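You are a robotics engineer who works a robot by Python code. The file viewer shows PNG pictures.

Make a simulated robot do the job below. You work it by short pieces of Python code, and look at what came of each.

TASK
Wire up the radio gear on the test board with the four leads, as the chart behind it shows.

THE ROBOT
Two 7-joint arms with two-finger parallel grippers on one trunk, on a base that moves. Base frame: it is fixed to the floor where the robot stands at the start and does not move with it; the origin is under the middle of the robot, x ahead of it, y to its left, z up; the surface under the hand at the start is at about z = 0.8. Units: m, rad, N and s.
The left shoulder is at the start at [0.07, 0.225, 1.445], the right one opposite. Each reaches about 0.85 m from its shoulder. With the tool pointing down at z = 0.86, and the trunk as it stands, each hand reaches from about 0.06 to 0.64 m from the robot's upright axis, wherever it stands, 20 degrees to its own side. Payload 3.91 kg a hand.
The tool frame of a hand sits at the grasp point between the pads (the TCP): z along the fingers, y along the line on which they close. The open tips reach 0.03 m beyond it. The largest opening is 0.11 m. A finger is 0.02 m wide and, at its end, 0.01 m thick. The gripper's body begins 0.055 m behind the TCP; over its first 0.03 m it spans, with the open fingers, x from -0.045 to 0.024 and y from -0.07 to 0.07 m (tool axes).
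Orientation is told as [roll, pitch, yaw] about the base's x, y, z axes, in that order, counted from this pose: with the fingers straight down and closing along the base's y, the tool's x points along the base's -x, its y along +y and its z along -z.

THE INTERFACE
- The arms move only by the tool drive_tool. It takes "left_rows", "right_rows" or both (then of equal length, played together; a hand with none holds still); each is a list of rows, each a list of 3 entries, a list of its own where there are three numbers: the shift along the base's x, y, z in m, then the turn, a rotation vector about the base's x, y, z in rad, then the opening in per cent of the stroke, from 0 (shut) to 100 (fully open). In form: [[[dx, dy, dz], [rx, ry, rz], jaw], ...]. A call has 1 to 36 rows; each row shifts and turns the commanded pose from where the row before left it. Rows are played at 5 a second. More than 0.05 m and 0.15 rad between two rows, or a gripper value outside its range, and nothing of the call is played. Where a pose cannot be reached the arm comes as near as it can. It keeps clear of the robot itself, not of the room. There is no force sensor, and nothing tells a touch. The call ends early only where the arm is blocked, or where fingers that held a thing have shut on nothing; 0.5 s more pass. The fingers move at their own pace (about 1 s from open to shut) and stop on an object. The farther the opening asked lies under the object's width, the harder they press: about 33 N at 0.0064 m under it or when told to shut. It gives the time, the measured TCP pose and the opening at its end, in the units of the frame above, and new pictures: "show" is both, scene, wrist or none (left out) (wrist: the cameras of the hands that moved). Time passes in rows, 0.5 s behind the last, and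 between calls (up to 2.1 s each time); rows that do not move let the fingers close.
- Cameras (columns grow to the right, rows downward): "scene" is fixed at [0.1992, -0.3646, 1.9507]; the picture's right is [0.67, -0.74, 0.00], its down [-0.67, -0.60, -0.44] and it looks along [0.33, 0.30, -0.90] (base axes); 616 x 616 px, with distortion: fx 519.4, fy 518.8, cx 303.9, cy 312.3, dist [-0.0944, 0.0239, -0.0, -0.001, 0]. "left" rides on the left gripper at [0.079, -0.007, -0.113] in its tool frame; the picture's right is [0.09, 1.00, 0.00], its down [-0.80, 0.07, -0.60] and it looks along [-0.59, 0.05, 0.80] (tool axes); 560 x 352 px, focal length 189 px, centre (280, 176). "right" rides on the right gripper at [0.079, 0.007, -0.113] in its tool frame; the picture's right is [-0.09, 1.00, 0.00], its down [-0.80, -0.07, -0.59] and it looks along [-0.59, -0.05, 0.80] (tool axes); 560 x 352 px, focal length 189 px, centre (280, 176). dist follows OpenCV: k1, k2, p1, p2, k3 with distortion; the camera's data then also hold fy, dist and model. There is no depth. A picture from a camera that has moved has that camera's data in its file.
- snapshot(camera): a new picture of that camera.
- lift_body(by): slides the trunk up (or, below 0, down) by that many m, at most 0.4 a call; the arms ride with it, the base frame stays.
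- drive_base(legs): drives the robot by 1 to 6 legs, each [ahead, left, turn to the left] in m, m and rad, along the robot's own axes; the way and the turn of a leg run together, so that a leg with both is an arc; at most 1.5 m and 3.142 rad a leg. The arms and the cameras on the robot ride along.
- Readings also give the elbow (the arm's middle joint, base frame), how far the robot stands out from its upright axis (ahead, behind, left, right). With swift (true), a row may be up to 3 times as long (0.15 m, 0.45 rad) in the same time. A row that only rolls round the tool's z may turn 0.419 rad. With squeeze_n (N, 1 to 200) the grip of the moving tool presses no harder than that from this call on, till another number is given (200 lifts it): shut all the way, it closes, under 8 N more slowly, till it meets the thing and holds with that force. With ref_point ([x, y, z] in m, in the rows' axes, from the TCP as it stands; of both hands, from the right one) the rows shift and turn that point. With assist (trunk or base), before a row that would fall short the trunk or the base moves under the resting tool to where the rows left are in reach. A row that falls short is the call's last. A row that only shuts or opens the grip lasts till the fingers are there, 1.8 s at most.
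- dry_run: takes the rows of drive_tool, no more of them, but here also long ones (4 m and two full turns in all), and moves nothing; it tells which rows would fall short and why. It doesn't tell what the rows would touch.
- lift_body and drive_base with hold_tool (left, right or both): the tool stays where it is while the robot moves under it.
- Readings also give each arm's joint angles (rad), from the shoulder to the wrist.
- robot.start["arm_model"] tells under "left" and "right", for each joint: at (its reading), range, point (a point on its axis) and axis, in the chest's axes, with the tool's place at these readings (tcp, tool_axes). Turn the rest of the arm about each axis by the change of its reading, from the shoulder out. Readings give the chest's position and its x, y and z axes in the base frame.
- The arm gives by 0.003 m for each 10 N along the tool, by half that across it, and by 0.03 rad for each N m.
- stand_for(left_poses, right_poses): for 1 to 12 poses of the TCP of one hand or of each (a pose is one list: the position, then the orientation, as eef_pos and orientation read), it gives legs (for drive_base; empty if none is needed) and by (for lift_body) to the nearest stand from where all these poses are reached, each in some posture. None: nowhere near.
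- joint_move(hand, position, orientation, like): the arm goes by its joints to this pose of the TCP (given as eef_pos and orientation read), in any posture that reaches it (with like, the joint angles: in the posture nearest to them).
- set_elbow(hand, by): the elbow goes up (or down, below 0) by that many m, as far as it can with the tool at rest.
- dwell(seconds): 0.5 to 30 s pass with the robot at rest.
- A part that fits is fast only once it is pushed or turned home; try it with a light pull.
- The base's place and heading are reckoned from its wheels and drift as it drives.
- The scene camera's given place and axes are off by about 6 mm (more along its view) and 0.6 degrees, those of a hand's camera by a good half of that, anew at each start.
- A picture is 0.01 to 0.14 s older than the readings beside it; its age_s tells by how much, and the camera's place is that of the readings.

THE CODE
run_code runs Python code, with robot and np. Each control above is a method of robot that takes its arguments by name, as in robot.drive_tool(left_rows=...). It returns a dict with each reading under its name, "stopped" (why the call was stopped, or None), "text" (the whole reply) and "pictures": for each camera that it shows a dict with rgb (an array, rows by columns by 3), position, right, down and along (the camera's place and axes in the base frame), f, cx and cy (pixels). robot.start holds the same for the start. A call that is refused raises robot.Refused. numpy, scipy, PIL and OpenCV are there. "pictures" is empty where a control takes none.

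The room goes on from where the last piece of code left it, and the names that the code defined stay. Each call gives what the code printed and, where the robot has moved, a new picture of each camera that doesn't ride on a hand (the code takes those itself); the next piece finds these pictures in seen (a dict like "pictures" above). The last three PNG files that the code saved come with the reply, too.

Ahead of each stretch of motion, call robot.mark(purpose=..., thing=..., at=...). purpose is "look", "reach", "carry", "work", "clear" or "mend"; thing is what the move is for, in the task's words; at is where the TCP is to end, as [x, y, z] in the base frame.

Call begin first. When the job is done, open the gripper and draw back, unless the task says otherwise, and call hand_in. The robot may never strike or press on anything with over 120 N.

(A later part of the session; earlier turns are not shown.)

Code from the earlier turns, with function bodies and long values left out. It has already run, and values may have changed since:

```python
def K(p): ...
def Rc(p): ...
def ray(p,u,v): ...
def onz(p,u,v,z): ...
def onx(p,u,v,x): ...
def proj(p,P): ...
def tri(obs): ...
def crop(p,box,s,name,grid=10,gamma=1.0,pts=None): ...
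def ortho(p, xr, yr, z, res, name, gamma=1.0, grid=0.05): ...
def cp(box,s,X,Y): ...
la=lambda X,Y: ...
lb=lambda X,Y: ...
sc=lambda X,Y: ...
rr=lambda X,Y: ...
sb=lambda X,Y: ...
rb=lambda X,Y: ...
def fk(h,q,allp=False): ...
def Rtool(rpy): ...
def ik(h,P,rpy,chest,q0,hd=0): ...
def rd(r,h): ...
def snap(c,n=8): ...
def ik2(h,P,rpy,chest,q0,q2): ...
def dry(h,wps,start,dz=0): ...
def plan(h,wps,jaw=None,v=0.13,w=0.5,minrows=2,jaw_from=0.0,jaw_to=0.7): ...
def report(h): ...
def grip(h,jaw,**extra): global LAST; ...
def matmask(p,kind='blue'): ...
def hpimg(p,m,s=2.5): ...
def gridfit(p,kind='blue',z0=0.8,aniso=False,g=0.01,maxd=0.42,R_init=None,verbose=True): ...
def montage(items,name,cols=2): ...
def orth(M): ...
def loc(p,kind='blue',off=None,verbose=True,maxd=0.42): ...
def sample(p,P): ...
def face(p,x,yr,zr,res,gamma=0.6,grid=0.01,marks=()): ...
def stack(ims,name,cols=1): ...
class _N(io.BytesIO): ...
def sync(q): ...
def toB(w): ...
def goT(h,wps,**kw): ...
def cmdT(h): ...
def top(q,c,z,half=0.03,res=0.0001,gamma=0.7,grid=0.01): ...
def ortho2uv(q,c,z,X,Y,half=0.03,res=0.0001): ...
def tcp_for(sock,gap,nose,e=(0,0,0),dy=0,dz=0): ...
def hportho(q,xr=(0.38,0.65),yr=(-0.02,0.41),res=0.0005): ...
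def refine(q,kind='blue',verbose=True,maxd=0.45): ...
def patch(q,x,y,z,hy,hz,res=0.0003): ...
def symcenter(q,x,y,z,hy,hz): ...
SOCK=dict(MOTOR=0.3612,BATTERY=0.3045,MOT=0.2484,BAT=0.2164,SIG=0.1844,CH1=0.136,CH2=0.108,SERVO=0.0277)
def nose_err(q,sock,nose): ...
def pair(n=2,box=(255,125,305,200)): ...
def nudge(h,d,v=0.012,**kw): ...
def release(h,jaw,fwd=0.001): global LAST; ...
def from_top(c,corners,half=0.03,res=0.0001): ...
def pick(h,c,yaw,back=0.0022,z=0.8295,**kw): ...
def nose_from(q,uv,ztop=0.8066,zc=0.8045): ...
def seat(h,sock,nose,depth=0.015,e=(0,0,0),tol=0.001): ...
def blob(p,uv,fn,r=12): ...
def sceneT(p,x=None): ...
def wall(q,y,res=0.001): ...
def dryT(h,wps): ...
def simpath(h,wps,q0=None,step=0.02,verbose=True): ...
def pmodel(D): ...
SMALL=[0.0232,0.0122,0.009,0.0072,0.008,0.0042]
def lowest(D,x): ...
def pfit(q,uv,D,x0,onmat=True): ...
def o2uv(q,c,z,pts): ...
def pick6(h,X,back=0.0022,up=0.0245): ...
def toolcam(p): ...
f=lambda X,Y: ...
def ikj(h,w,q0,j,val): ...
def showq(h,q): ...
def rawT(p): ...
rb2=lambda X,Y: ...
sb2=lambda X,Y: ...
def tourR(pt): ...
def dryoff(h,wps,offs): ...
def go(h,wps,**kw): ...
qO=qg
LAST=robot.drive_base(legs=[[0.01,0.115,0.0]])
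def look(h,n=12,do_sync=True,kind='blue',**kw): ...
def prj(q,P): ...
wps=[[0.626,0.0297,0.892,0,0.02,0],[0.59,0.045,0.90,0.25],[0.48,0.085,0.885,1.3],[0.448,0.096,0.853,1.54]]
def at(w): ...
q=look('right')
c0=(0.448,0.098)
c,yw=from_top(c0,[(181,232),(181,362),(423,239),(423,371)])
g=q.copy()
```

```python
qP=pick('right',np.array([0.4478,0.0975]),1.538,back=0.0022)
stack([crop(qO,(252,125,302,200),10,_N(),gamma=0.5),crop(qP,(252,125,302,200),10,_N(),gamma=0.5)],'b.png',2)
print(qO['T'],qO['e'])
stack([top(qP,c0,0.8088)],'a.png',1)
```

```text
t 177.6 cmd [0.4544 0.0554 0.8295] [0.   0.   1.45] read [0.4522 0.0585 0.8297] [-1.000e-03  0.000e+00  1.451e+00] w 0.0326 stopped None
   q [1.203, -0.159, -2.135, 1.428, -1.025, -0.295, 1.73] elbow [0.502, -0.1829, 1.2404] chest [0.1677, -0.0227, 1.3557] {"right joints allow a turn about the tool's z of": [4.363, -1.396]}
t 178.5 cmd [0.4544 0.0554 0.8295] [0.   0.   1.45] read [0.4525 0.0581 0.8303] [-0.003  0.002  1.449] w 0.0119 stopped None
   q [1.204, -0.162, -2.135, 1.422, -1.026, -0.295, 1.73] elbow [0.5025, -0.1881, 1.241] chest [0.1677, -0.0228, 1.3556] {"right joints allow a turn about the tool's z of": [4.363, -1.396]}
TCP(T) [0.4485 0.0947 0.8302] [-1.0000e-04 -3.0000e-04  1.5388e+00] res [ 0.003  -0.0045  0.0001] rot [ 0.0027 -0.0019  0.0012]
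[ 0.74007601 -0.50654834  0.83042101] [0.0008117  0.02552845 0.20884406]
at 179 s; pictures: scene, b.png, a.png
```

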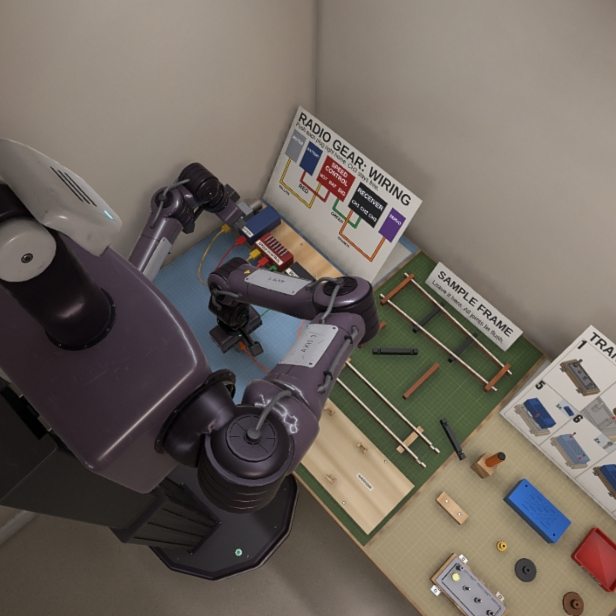

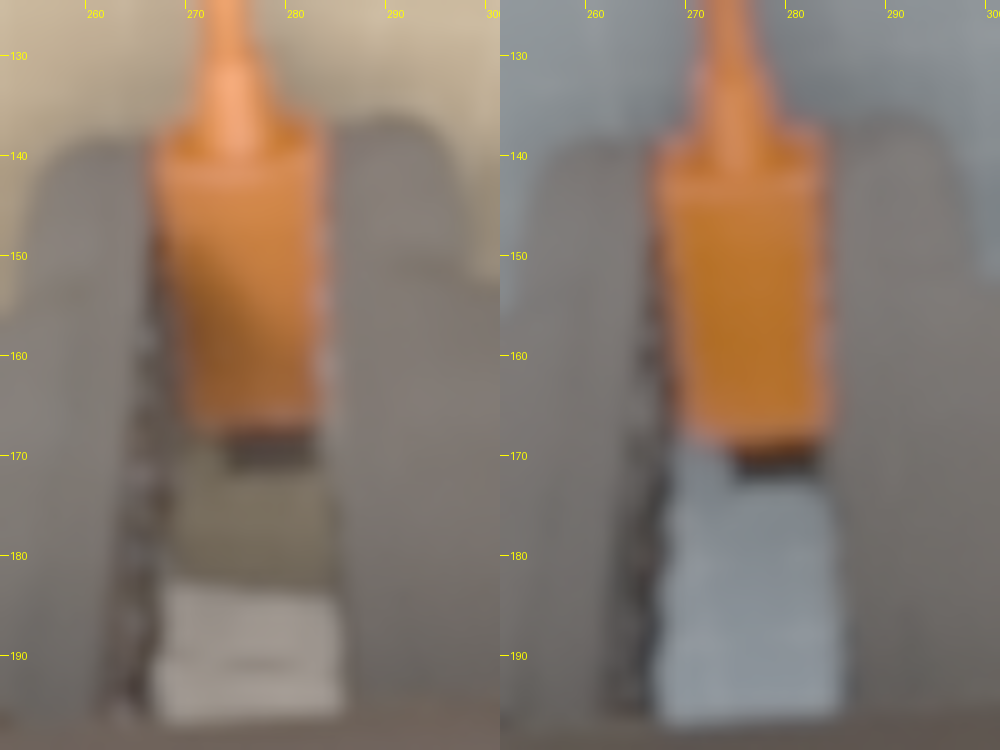

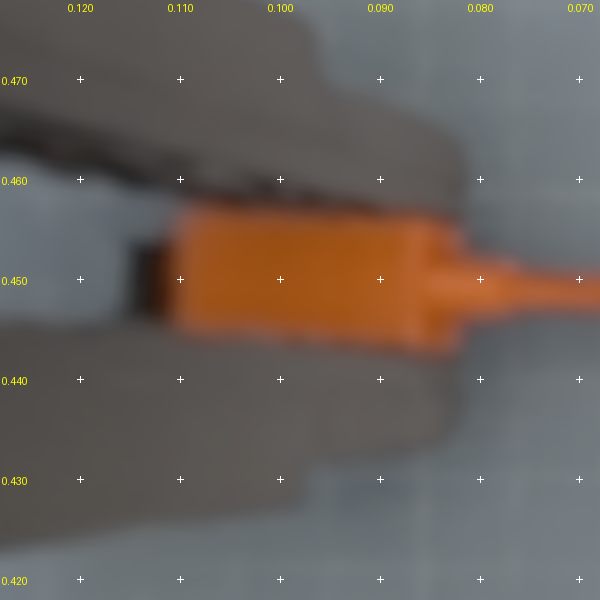

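```python
NOSE=nose_from(qP,(278.7,172.9),0.8068,0.8047); EP=(0,0,0)
w=tcp_for('CH1',0.012,NOSE,EP,dz=0.001)
wps=[[0.452,0.097,0.858,1.47],[0.495,0.118,0.89,0.85],[0.565,0.138,0.89,0.18],[0.592,0.138,0.876,0.0],w]
simpath('right',wps)
robot.mark(purpose='carry',thing='orange lead plug to CH1',at=at(tcp_for('CH1',0.001,NOSE,EP)))
goT('right',wps)
q=look('right'); nose_err(q,'CH1',NOSE)
print(symcenter(q,0.640,SOCK['CH1'],0.8425,0.007,0.005))
stack([crop(qP,(252,125,302,200),10,_N(),gamma=0.5),crop(q,(252,125,302,200),10,_N(),gamma=0.5)],'b.png',2)
crop(q,(0,0,560,352),2,'c.png',grid=40,gamma=0.8)
```

```text
nose in tool [-0.022  -0.0015  0.0255]
[0.452 0.097 0.858 0.    0.    1.47 ] [ 1.25 -0.12 -2.08  1.48 -1.08 -0.28  1.81] 0.0 elbow [ 0.52 -0.15  1.25] j5 [0.472 0.1   1.12 ]
[0.495 0.118 0.89  0.    0.    0.85 ] [ 1.23 -0.11 -1.9   1.37 -1.22 -0.27  2.3 ] 0.0 elbow [ 0.52 -0.15  1.25] j5 [0.515 0.118 1.152]
[0.565 0.138 0.89  0.    0.    0.18 ] [ 1.18 -0.18 -1.78  1.03 -1.26 -0.26  2.69] 0.0 elbow [ 0.51 -0.13  1.24] j5 [0.584 0.133 1.152]
[0.592 0.138 0.876 0.    0.    0.   ] [ 1.15 -0.22 -1.76  0.86 -1.23 -0.24  2.74] 0.0 elbow [ 0.51 -0.12  1.24] j5 [0.609 0.131 1.139]
[0.606 0.137 0.869 0.    0.    0.   ] [ 1.15 -0.26 -1.78  0.76 -1.21 -0.21  2.68] 0.0 elbow [ 0.5  -0.11  1.24] j5 [0.62  0.131 1.132]
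t 182.7 cmd [0.6157 0.0834 0.869 ] [ 0.     0.    -0.088] read [0.6132 0.0883 0.8681] [-0.009  0.004 -0.09 ] w 0.0119 stopped None
   q [1.134, -0.264, -1.744, 0.761, -1.229, -0.251, 2.677] elbow [0.4916, -0.1528, 1.2339] chest [0.1674, -0.0226, 1.3536] {"right joints allow a turn about the tool's z of": [0.698, -1.92]}
TCP(T) [0.6064 0.1405 0.8681] [-0.0046  0.0014  0.0009] res [ 0.003  -0.0023  0.001 ] rot [ 0.0027 -0.0023  0.0012]
nose - mouth (mm) [-11.6   2.9   0.1]
(array([0.64      , 0.13591636, 0.84279733]), np.float64(0.33302995562553406))
at 183 s; pictures: scene, b.png, c.png
```

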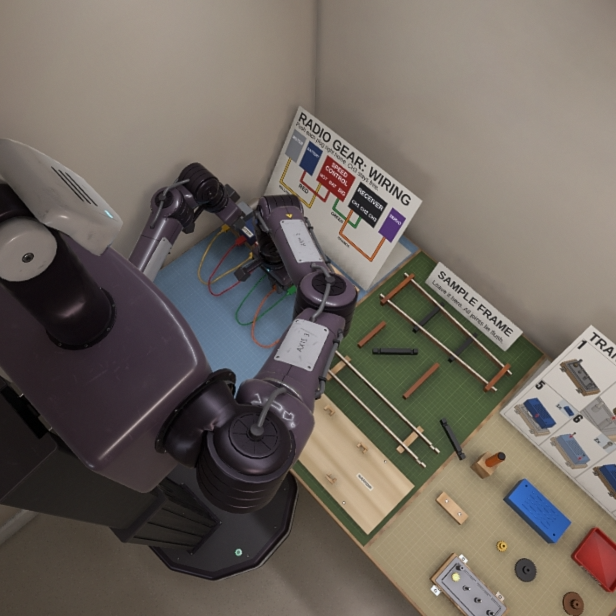

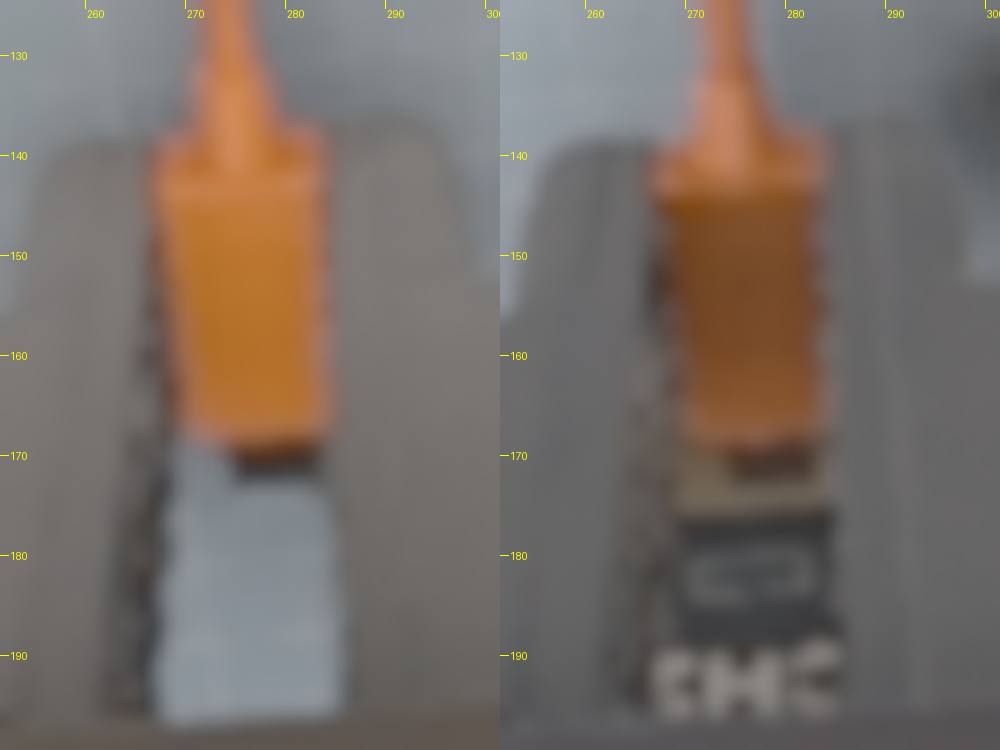

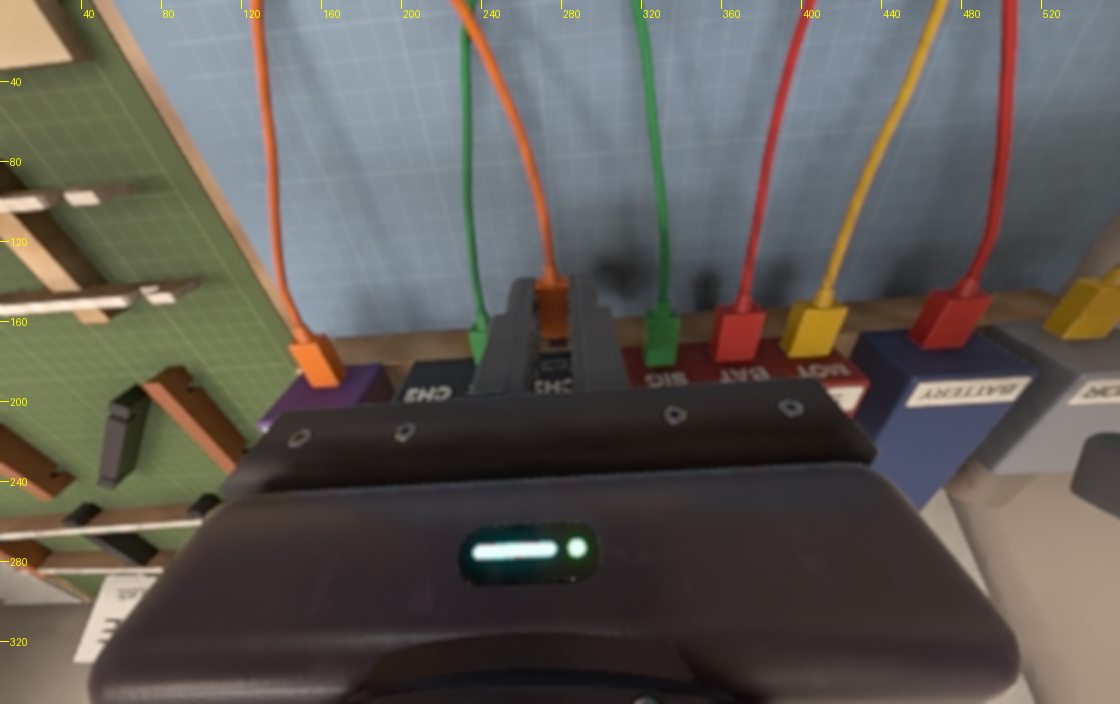

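```python
wp=[tcp_for('CH1',0.0008,NOSE,EP),tcp_for('CH1',-0.015,NOSE,EP)]
simpath('right',wp); d=dryT('right',wp); print(d)
if 'every row is in reach' in str(d):
    robot.mark(purpose='work',thing='orange lead plug into CH1',at=at(tcp_for('CH1',-0.0075,NOSE,EP)))
    er=seat('right','CH1',NOSE,0.015,EP)
    pair(3,(252,125,302,200))
```

```text
[0.617 0.137 0.868 0.    0.    0.   ] [ 1.14 -0.28 -1.75  0.68 -1.21 -0.21  2.62] 0.0 elbow [ 0.5  -0.1   1.23] j5 [0.631 0.13  1.131]
[0.633 0.137 0.868 0.    0.    0.   ] [ 1.14 -0.33 -1.77  0.56 -1.2  -0.16  2.55] 0.0 elbow [ 0.49 -0.09  1.24] j5 [0.643 0.131 1.132]
every row is in reach
t 184.1 cmd [0.6269 0.0824 0.868 ] [ 0.     0.    -0.088] read [0.6232 0.0852 0.8687] [ 0.001 -0.002 -0.089] w 0.0119 stopped None
   q [1.138, -0.262, -1.744, 0.737, -1.218, -0.241, 2.649] elbow [0.4884, -0.1554, 1.2319] chest [0.1675, -0.0226, 1.3536] {"right joints allow a turn about the tool's z of": [0.873, -1.92]}
TCP(T) [0.6162 0.1376 0.8681] [ 0.0011 -0.003   0.0014] res [ 0.0028 -0.0024 -0.0004] rot [ 0.0017 -0.0007  0.002 ]
nose - mouth (mm) [-1.6  0.1  0.1]
t 186.2 cmd [0.6426 0.081  0.868 ] [ 0.     0.    -0.089] read [0.6319 0.0843 0.8674] [-0.003  0.022 -0.09 ] w 0.0119 stopped None
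   q [1.14, -0.318, -1.747, 0.595, -1.223, -0.183, 2.573] elbow [0.4832, -0.1346, 1.2357] chest [0.165, -0.0225, 1.3558] {"right joints allow a turn about the tool's z of": [0.873, -0.873]}
TCP(T) [0.6257 0.1378 0.8683] [-0.0014  0.0181  0.0028] res [ 0.0035 -0.002   0.0006] rot [ 0.0023 -0.0036  0.0033]
nose - mouth (mm) [ 7.3  0.3 -0.1]
at 186 s; pictures: scene, b.png
```

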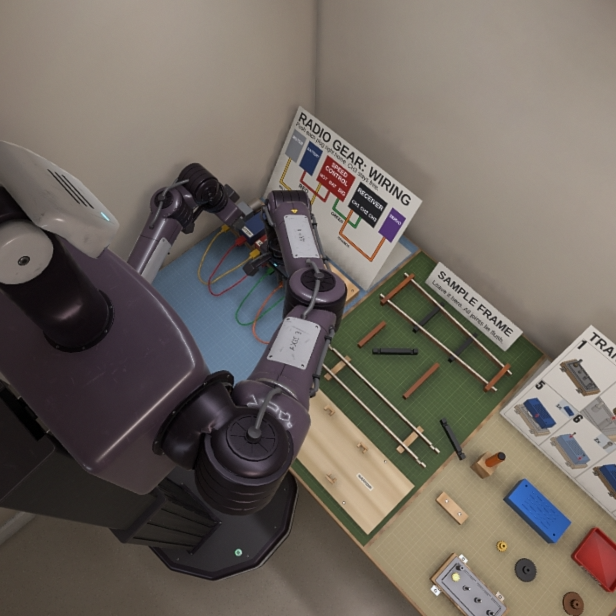

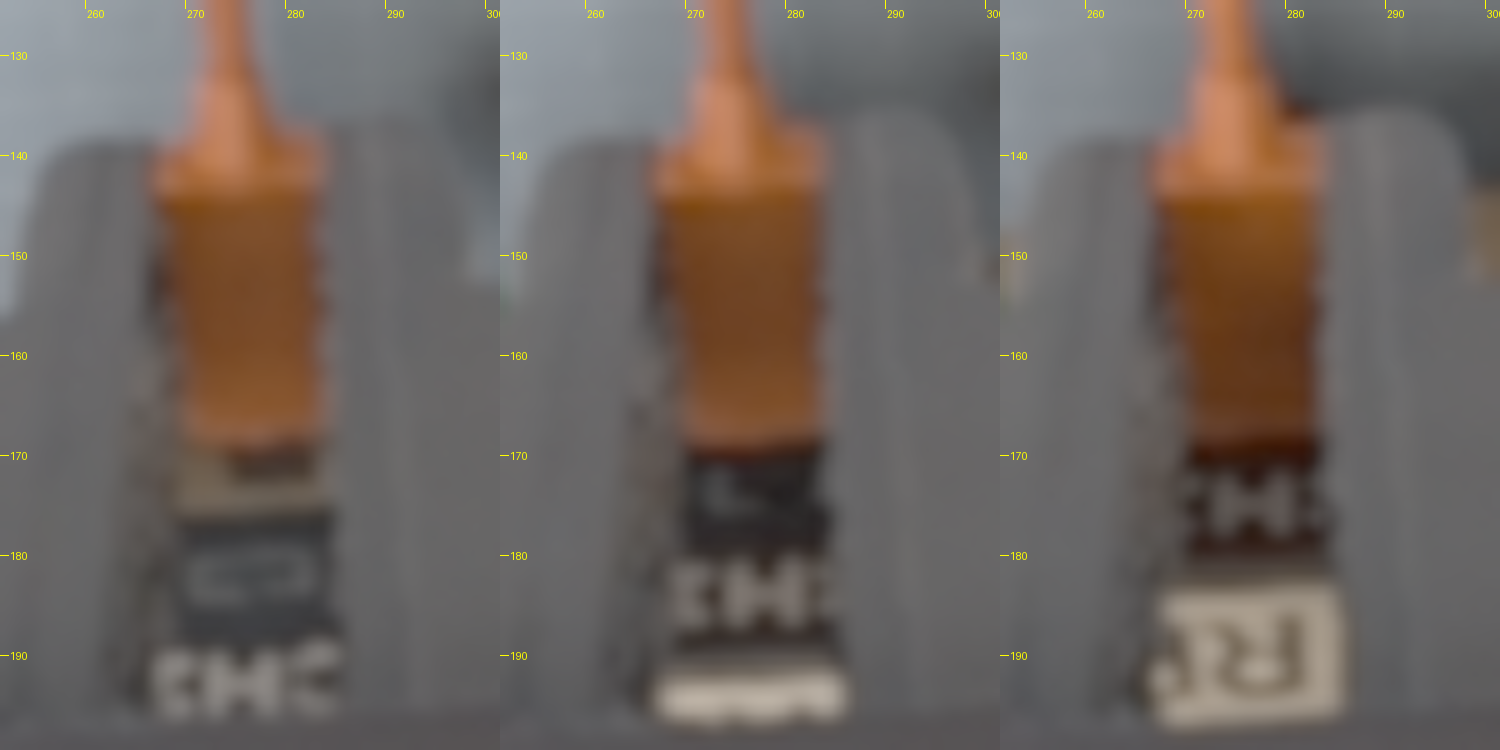

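```python
robot.mark(purpose='work',thing='light pull on orange plug in CH1',at=at(tcp_for('CH1',-0.0058,NOSE,EP)))
goT('right',[tcp_for('CH1',-0.0058,NOSE,EP)],v=0.02)
q=look('right',do_sync=False); nose_err(q,'CH1',NOSE)
pair(2,(252,125,302,200))
print(cmdT('right'),cmdT('left'))
```

```text
t 187.1 cmd [0.6335 0.0818 0.868 ] [ 0.     0.    -0.088] read [0.6314 0.0843 0.8671] [-0.001  0.003 -0.09 ] w 0.0119 stopped None
   q [1.159, -0.286, -1.784, 0.684, -1.204, -0.18, 2.641] elbow [0.4888, -0.1444, 1.2364] chest [0.1676, -0.0227, 1.3536] {"right joints allow a turn about the tool's z of": [0.873, -1.745]}
TCP(T) [0.6253 0.1378 0.868 ] [ 0.0005  0.0012 -0.0012] res [ 0.0033 -0.0017  0.0009] rot [ 0.0016 -0.0021  0.0017]
nose - mouth (mm) [ 7.3  0.3 -0.1]
(array([0.62375845, 0.13749509, 0.86802293]), array([0., 0., 0.])) (array([0.62491817, 0.3100832 , 0.93906273]), array([ 6.01677714e-03, -3.47921145e-01,  1.39573193e-04]))
at 187 s; pictures: scene, b.png
```

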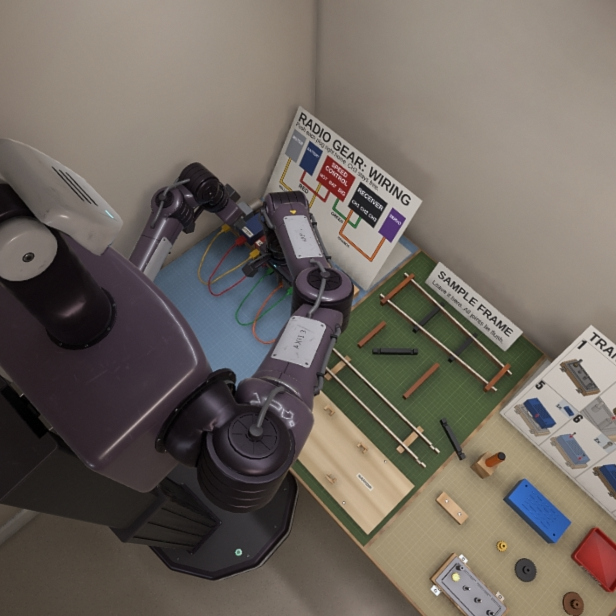

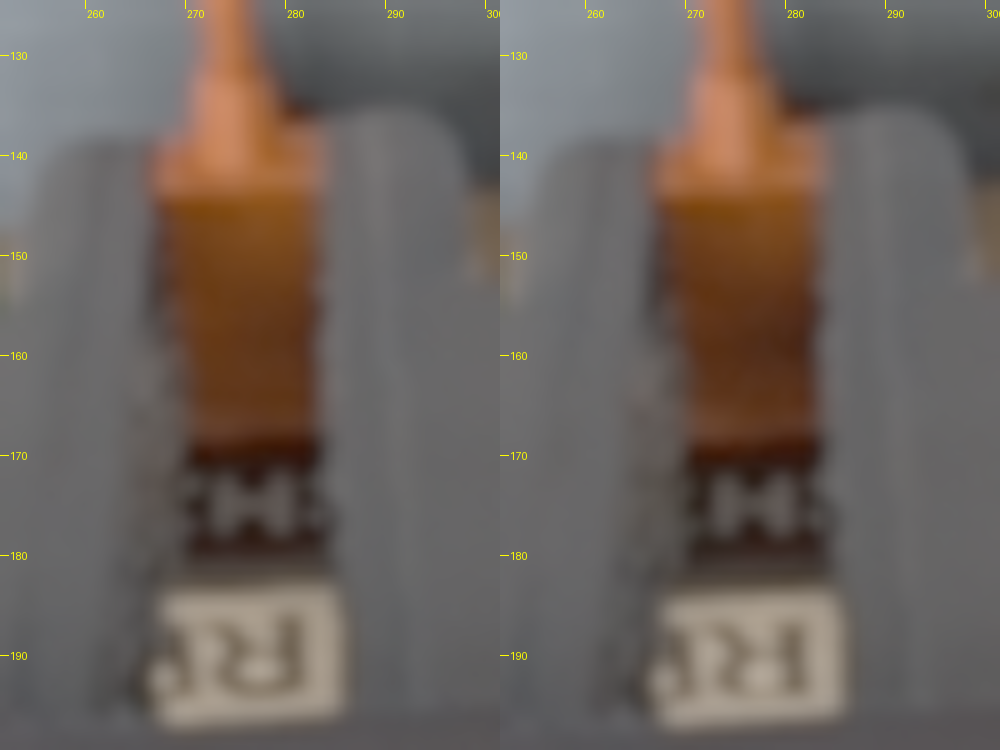

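```python
w1=[0.6225,0.1378,0.892,0.0]
simpath('right',[w1]); d=dryT('right',[w1]); print(d)
assert 'every row is in reach' in str(d)
robot.mark(purpose='clear',thing='orange plug in CH1',at=at(w1))
release('right',15)
goT('right',[w1],v=0.05)
q=look('right')
crop(q,(100,80,560,240),3,'c.png',grid=40,gamma=0.8)
```

```text
[0.622 0.138 0.892 0.    0.    0.   ] [ 1.2  -0.26 -1.75  0.75 -1.25 -0.18  2.67] 0.0 elbow [ 0.51 -0.11  1.25] j5 [0.634 0.132 1.156]
every row is in reach
w 0.0168
t 189.2 cmd [0.6322 0.0822 0.892 ] [ 0.     0.    -0.088] read [0.6288 0.0835 0.8931] [-0.001  0.003 -0.09 ] w 0.0167 stopped None
   q [1.197, -0.246, -1.74, 0.789, -1.262, -0.204, 2.695] elbow [0.4961, -0.1593, 1.249] chest [0.1668, -0.0218, 1.354] {"right joints allow a turn about the tool's z of": [0.698, -2.443]}
TCP(T) [0.6222 0.1376 0.8921] [ 0.0002  0.0012 -0.001 ] res [ 0.0032 -0.0012  0.0002] rot [ 0.0015 -0.0029  0.0014]
at 189 s; pictures: scene, c.png
```

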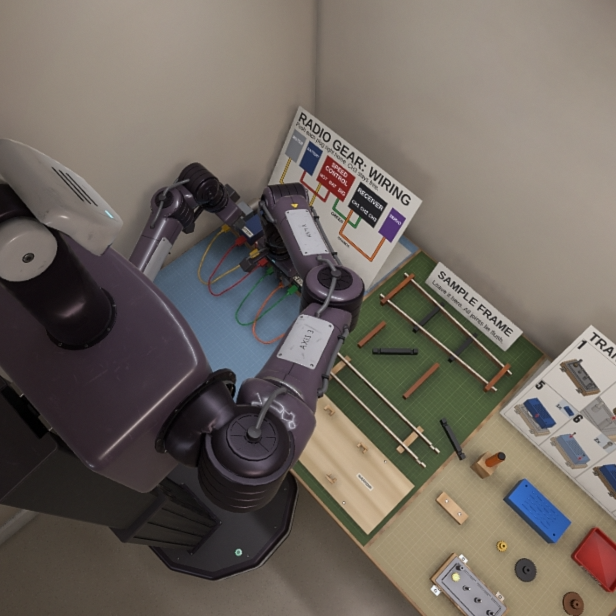

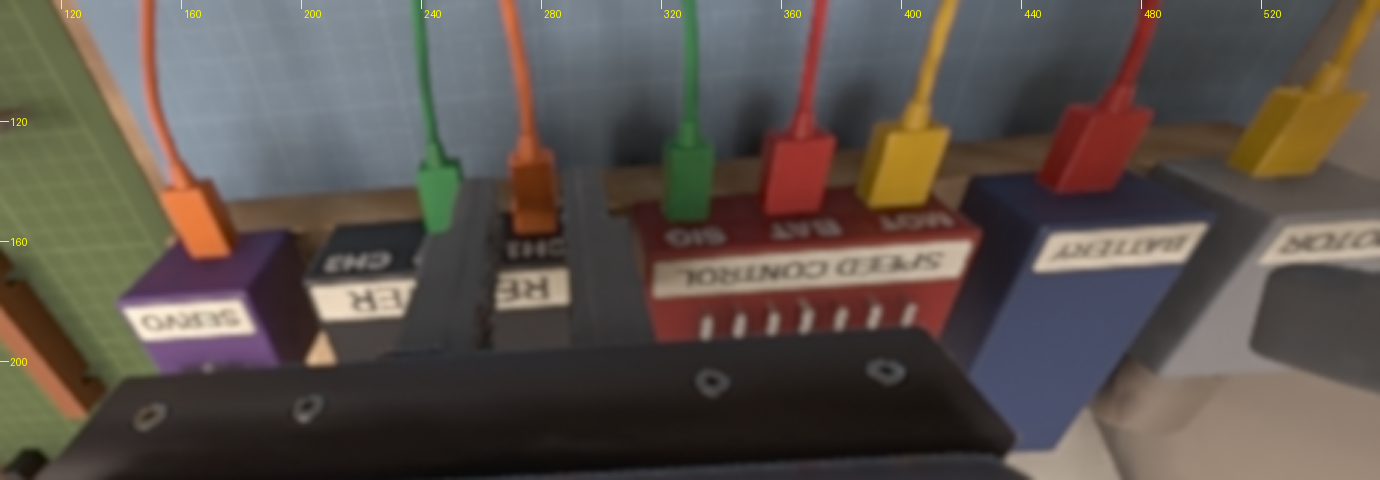

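```python
ortho(q,(0.595,0.655),(0.005,0.205),0.847,0.000125,'a.png',gamma=0.7,grid=0.01)
ql=snap('left',8)
crop(ql,(0,0,560,352),2,'c.png',grid=40,gamma=0.8)
s=snap('scene',12); crop(s,(255,100,430,285),6,'b.png',grid=0)
for wps in ([[0.60,0.13,0.93,0.03],[0.55,0.06,1.0,0.2],[0.50,-0.03,1.02,0.35]],):
    simpath('right',wps); print(dryT('right',wps))
print(LAST['left_joint angles'],LAST['left_eef_pos'] if 'left_eef_pos' in LAST else list(LAST))
```

```text
[0.6  0.13 0.93 0.   0.   0.03] [ 1.25 -0.15 -1.69  1.02 -1.34 -0.23  2.79] 0.0 elbow [ 0.52 -0.14  1.26] j5 [0.617 0.124 1.193]
[0.55 0.06 1.   0.   0.   0.2 ] [ 1.43  0.14 -1.71  1.63 -1.42 -0.15  2.95] 0.0 elbow [ 0.55 -0.22  1.31] j5 [0.561 0.06  1.264]
[ 0.5  -0.03  1.02  0.    0.    0.35] [ 1.49  0.44 -1.75  2.07 -1.42 -0.16  2.94] 0.0 elbow [ 0.54 -0.31  1.33] j5 [ 0.512 -0.028  1.284]
every row is in reach
[-0.042, -0.122, 0.328, 1.881, -0.415, -1.463, -0.019] [0.6466, 0.2598, 0.9397]
at 189 s; pictures: scene, a.png, c.png, b.png
```

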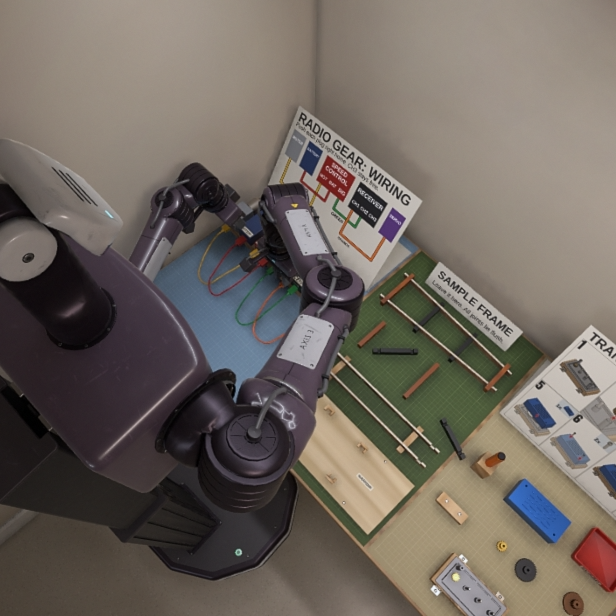

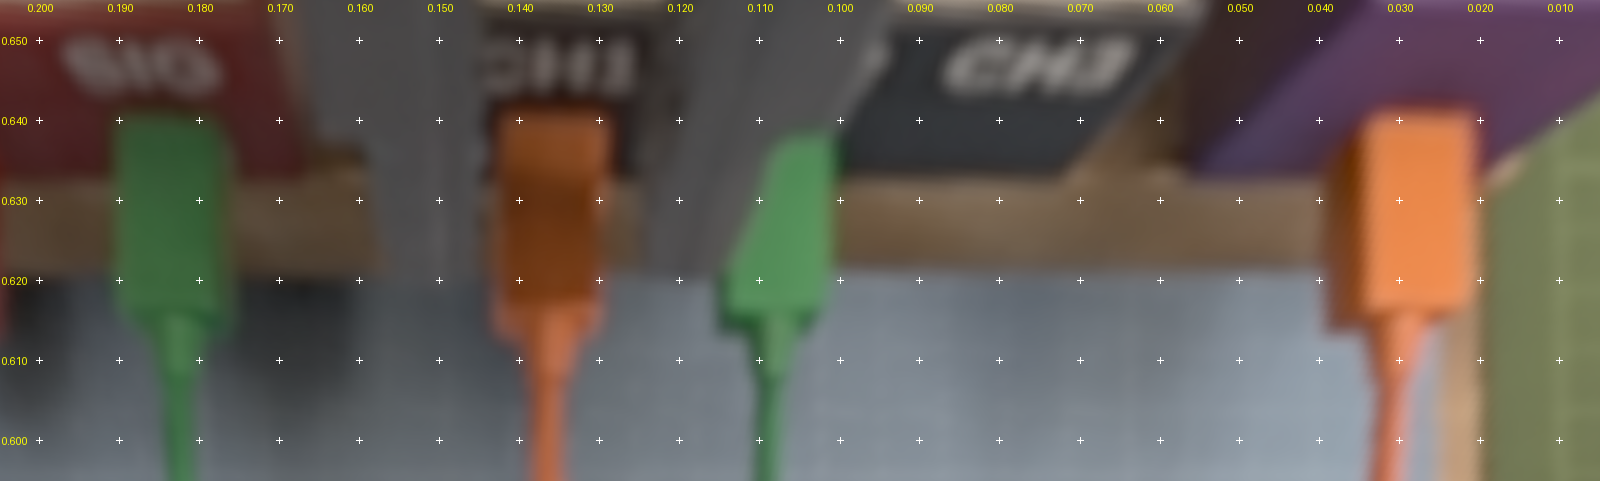

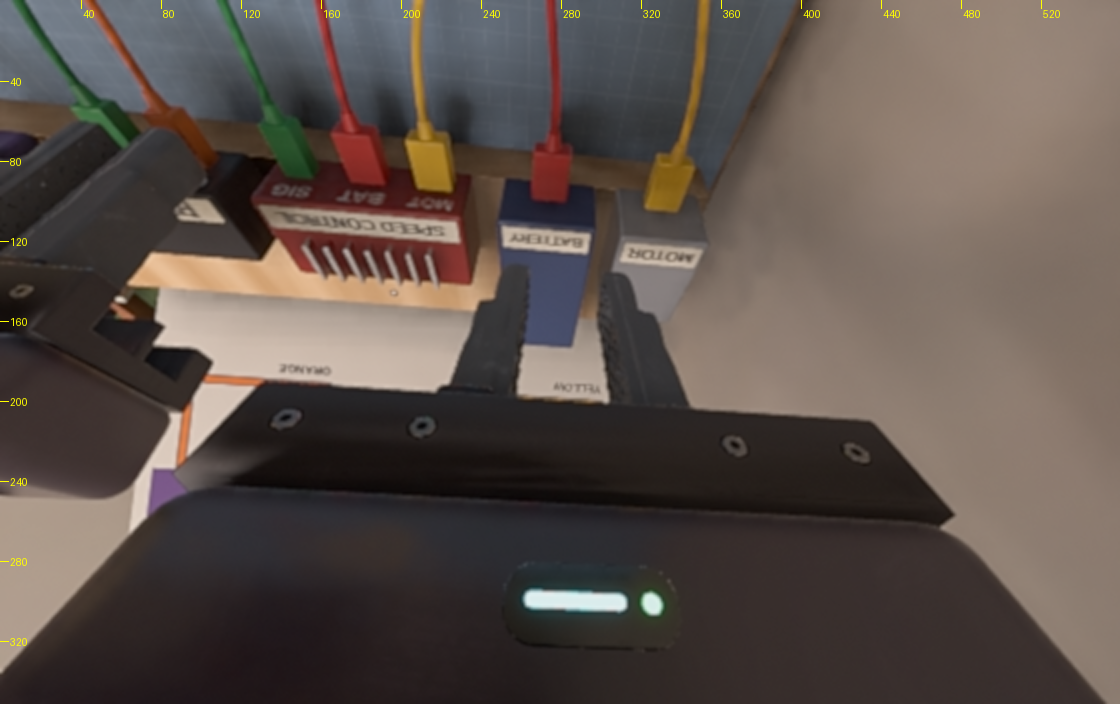

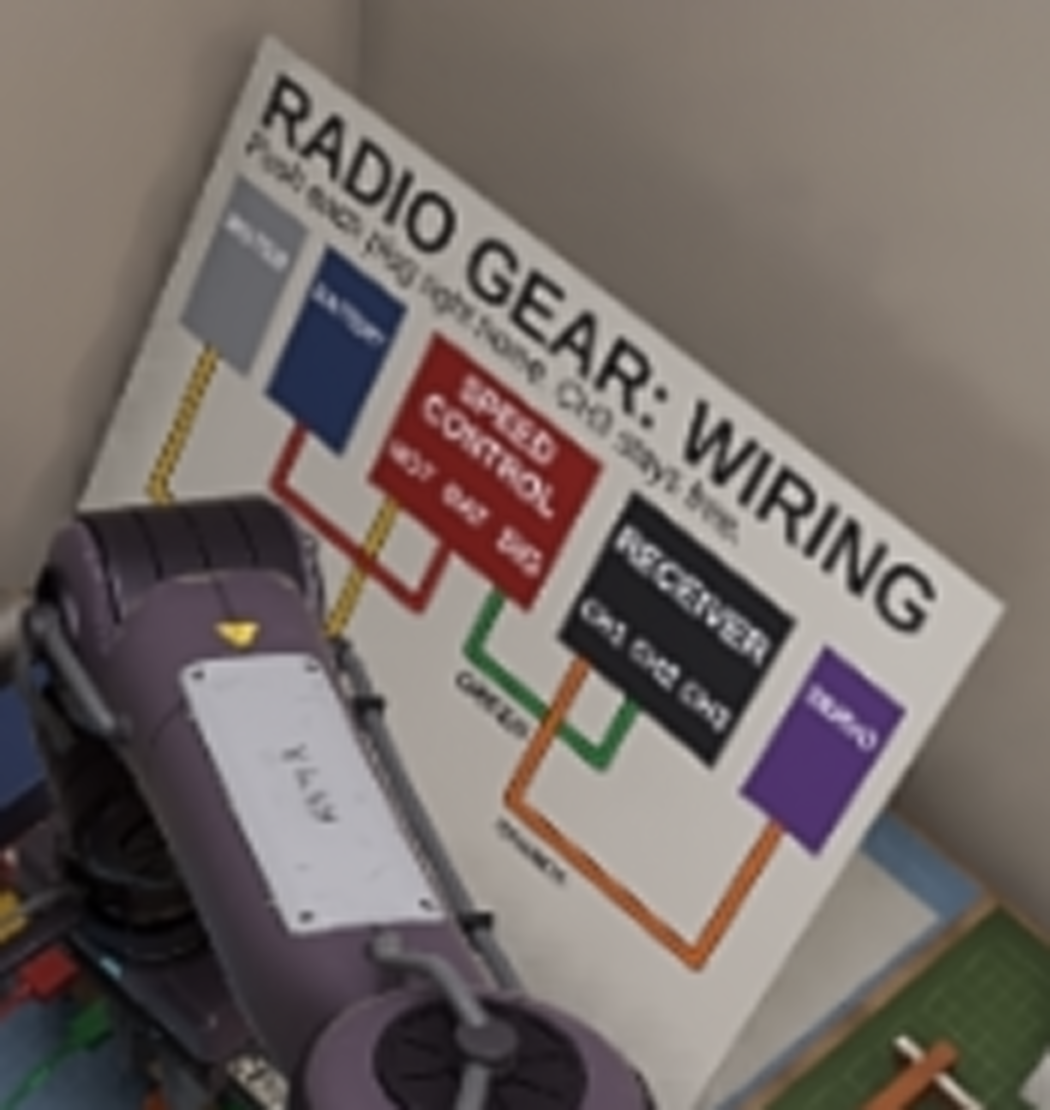

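```python
wps=[[0.605,0.133,0.925,0.03],[0.56,0.09,0.945,0.15]]
simpath('right',wps)
robot.mark(purpose='clear',thing='radio gear on the test board',at=at([0.56,0.09,1.035,0.15]))
goT('right',wps,jaw=70,jaw_from=0.35)
LAST=robot.lift_body(by=0.09); print(LAST['stopped'],LAST['right_eef_pos'],LAST['left_eef_pos'],LAST['right_width'],LAST['left_width'])
stack([crop(snap('right',10),(100,0,520,200),3,_N(),grid=0,gamma=0.8),crop(snap('left',10),(0,0,420,200),3,_N(),grid=0,gamma=0.8)],'c.png',1)
crop(snap('scene',12),(165,180,375,380),5,'b.png',grid=0,gamma=0.8)
```

```text
[0.605 0.133 0.925 0.    0.    0.03 ] [ 1.24 -0.17 -1.7   0.97 -1.33 -0.22  2.76] 0.0 elbow [ 0.52 -0.13  1.26] j5 [0.621 0.127 1.188]
[0.56  0.09  0.945 0.    0.    0.15 ] [ 1.25  0.03 -1.67  1.38 -1.4  -0.29  2.85] 0.0 elbow [ 0.54 -0.19  1.26] j5 [0.581 0.087 1.207]
t 190.8 cmd [0.5658 0.0402 0.945 ] [0.    0.    0.062] read [0.5639 0.0438 0.9441] [-0.005  0.002  0.058] w 0.0774 stopped None
   q [1.321, 0.01, -1.759, 1.412, -1.346, -0.22, 2.913] elbow [0.525, -0.2345, 1.276] chest [0.1669, -0.022, 1.354] {"right joints allow a turn about the tool's z of": [0.175, -4.363]}
None [0.5636, 0.0416, 1.0337] [0.6478, 0.2591, 1.0288] 0.0774 0.0268
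at 192 s; pictures: scene, c.png, b.png
```

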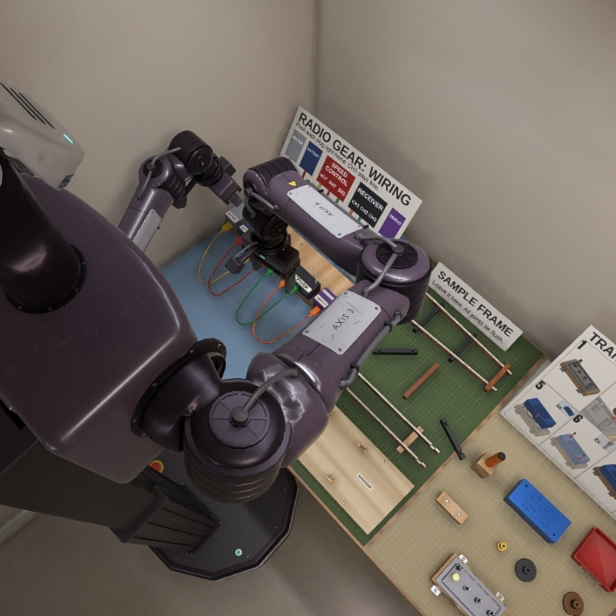

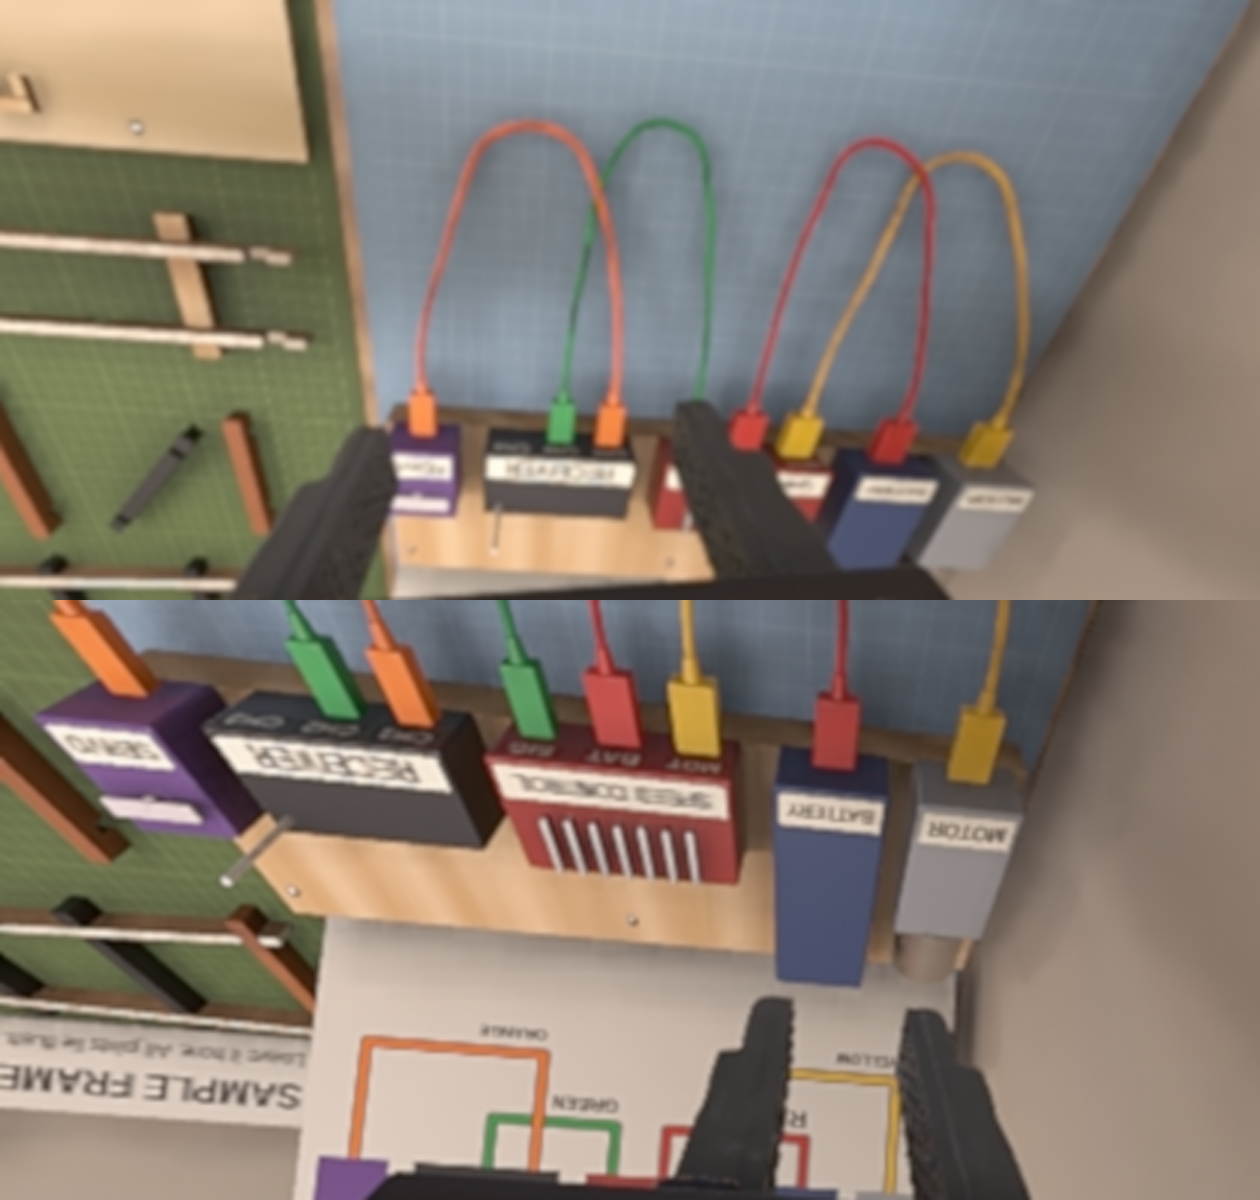

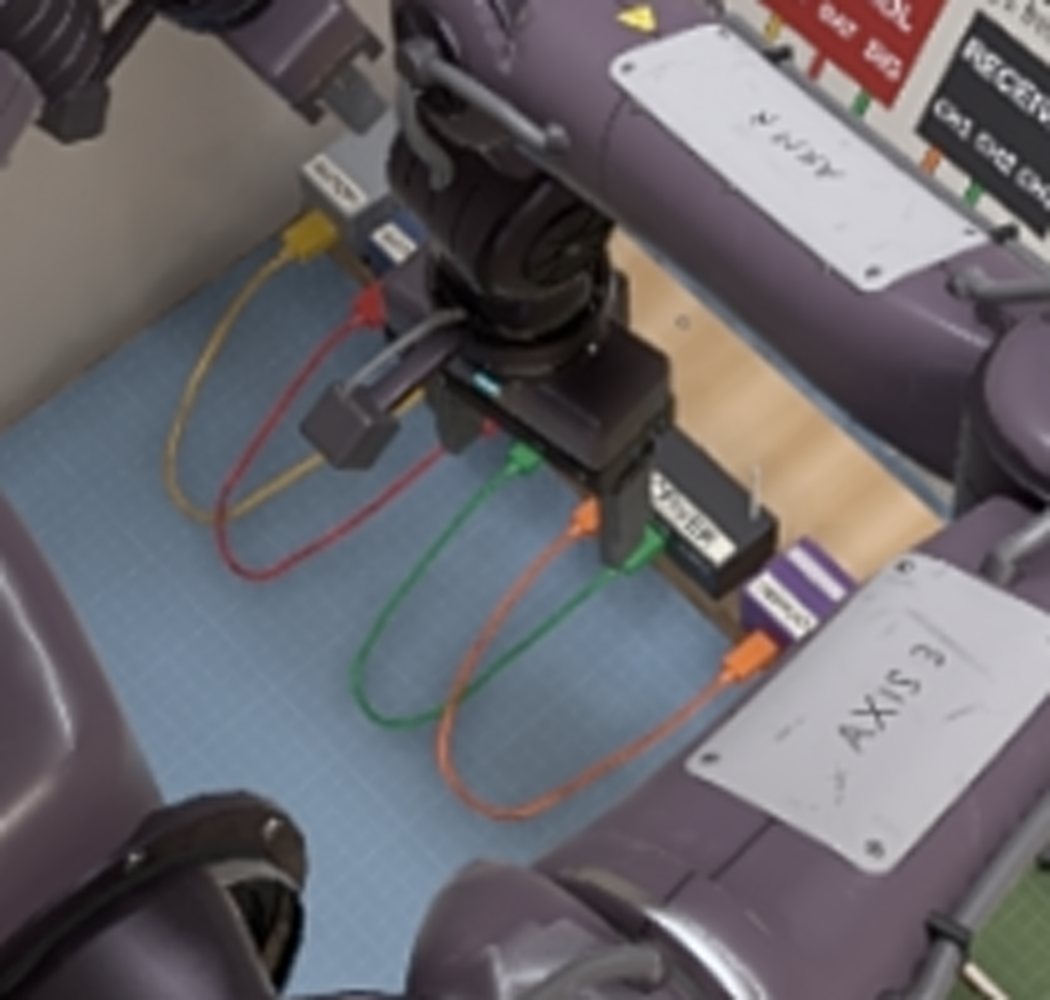

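Request:
hand_in()

```text
Handed in.
```

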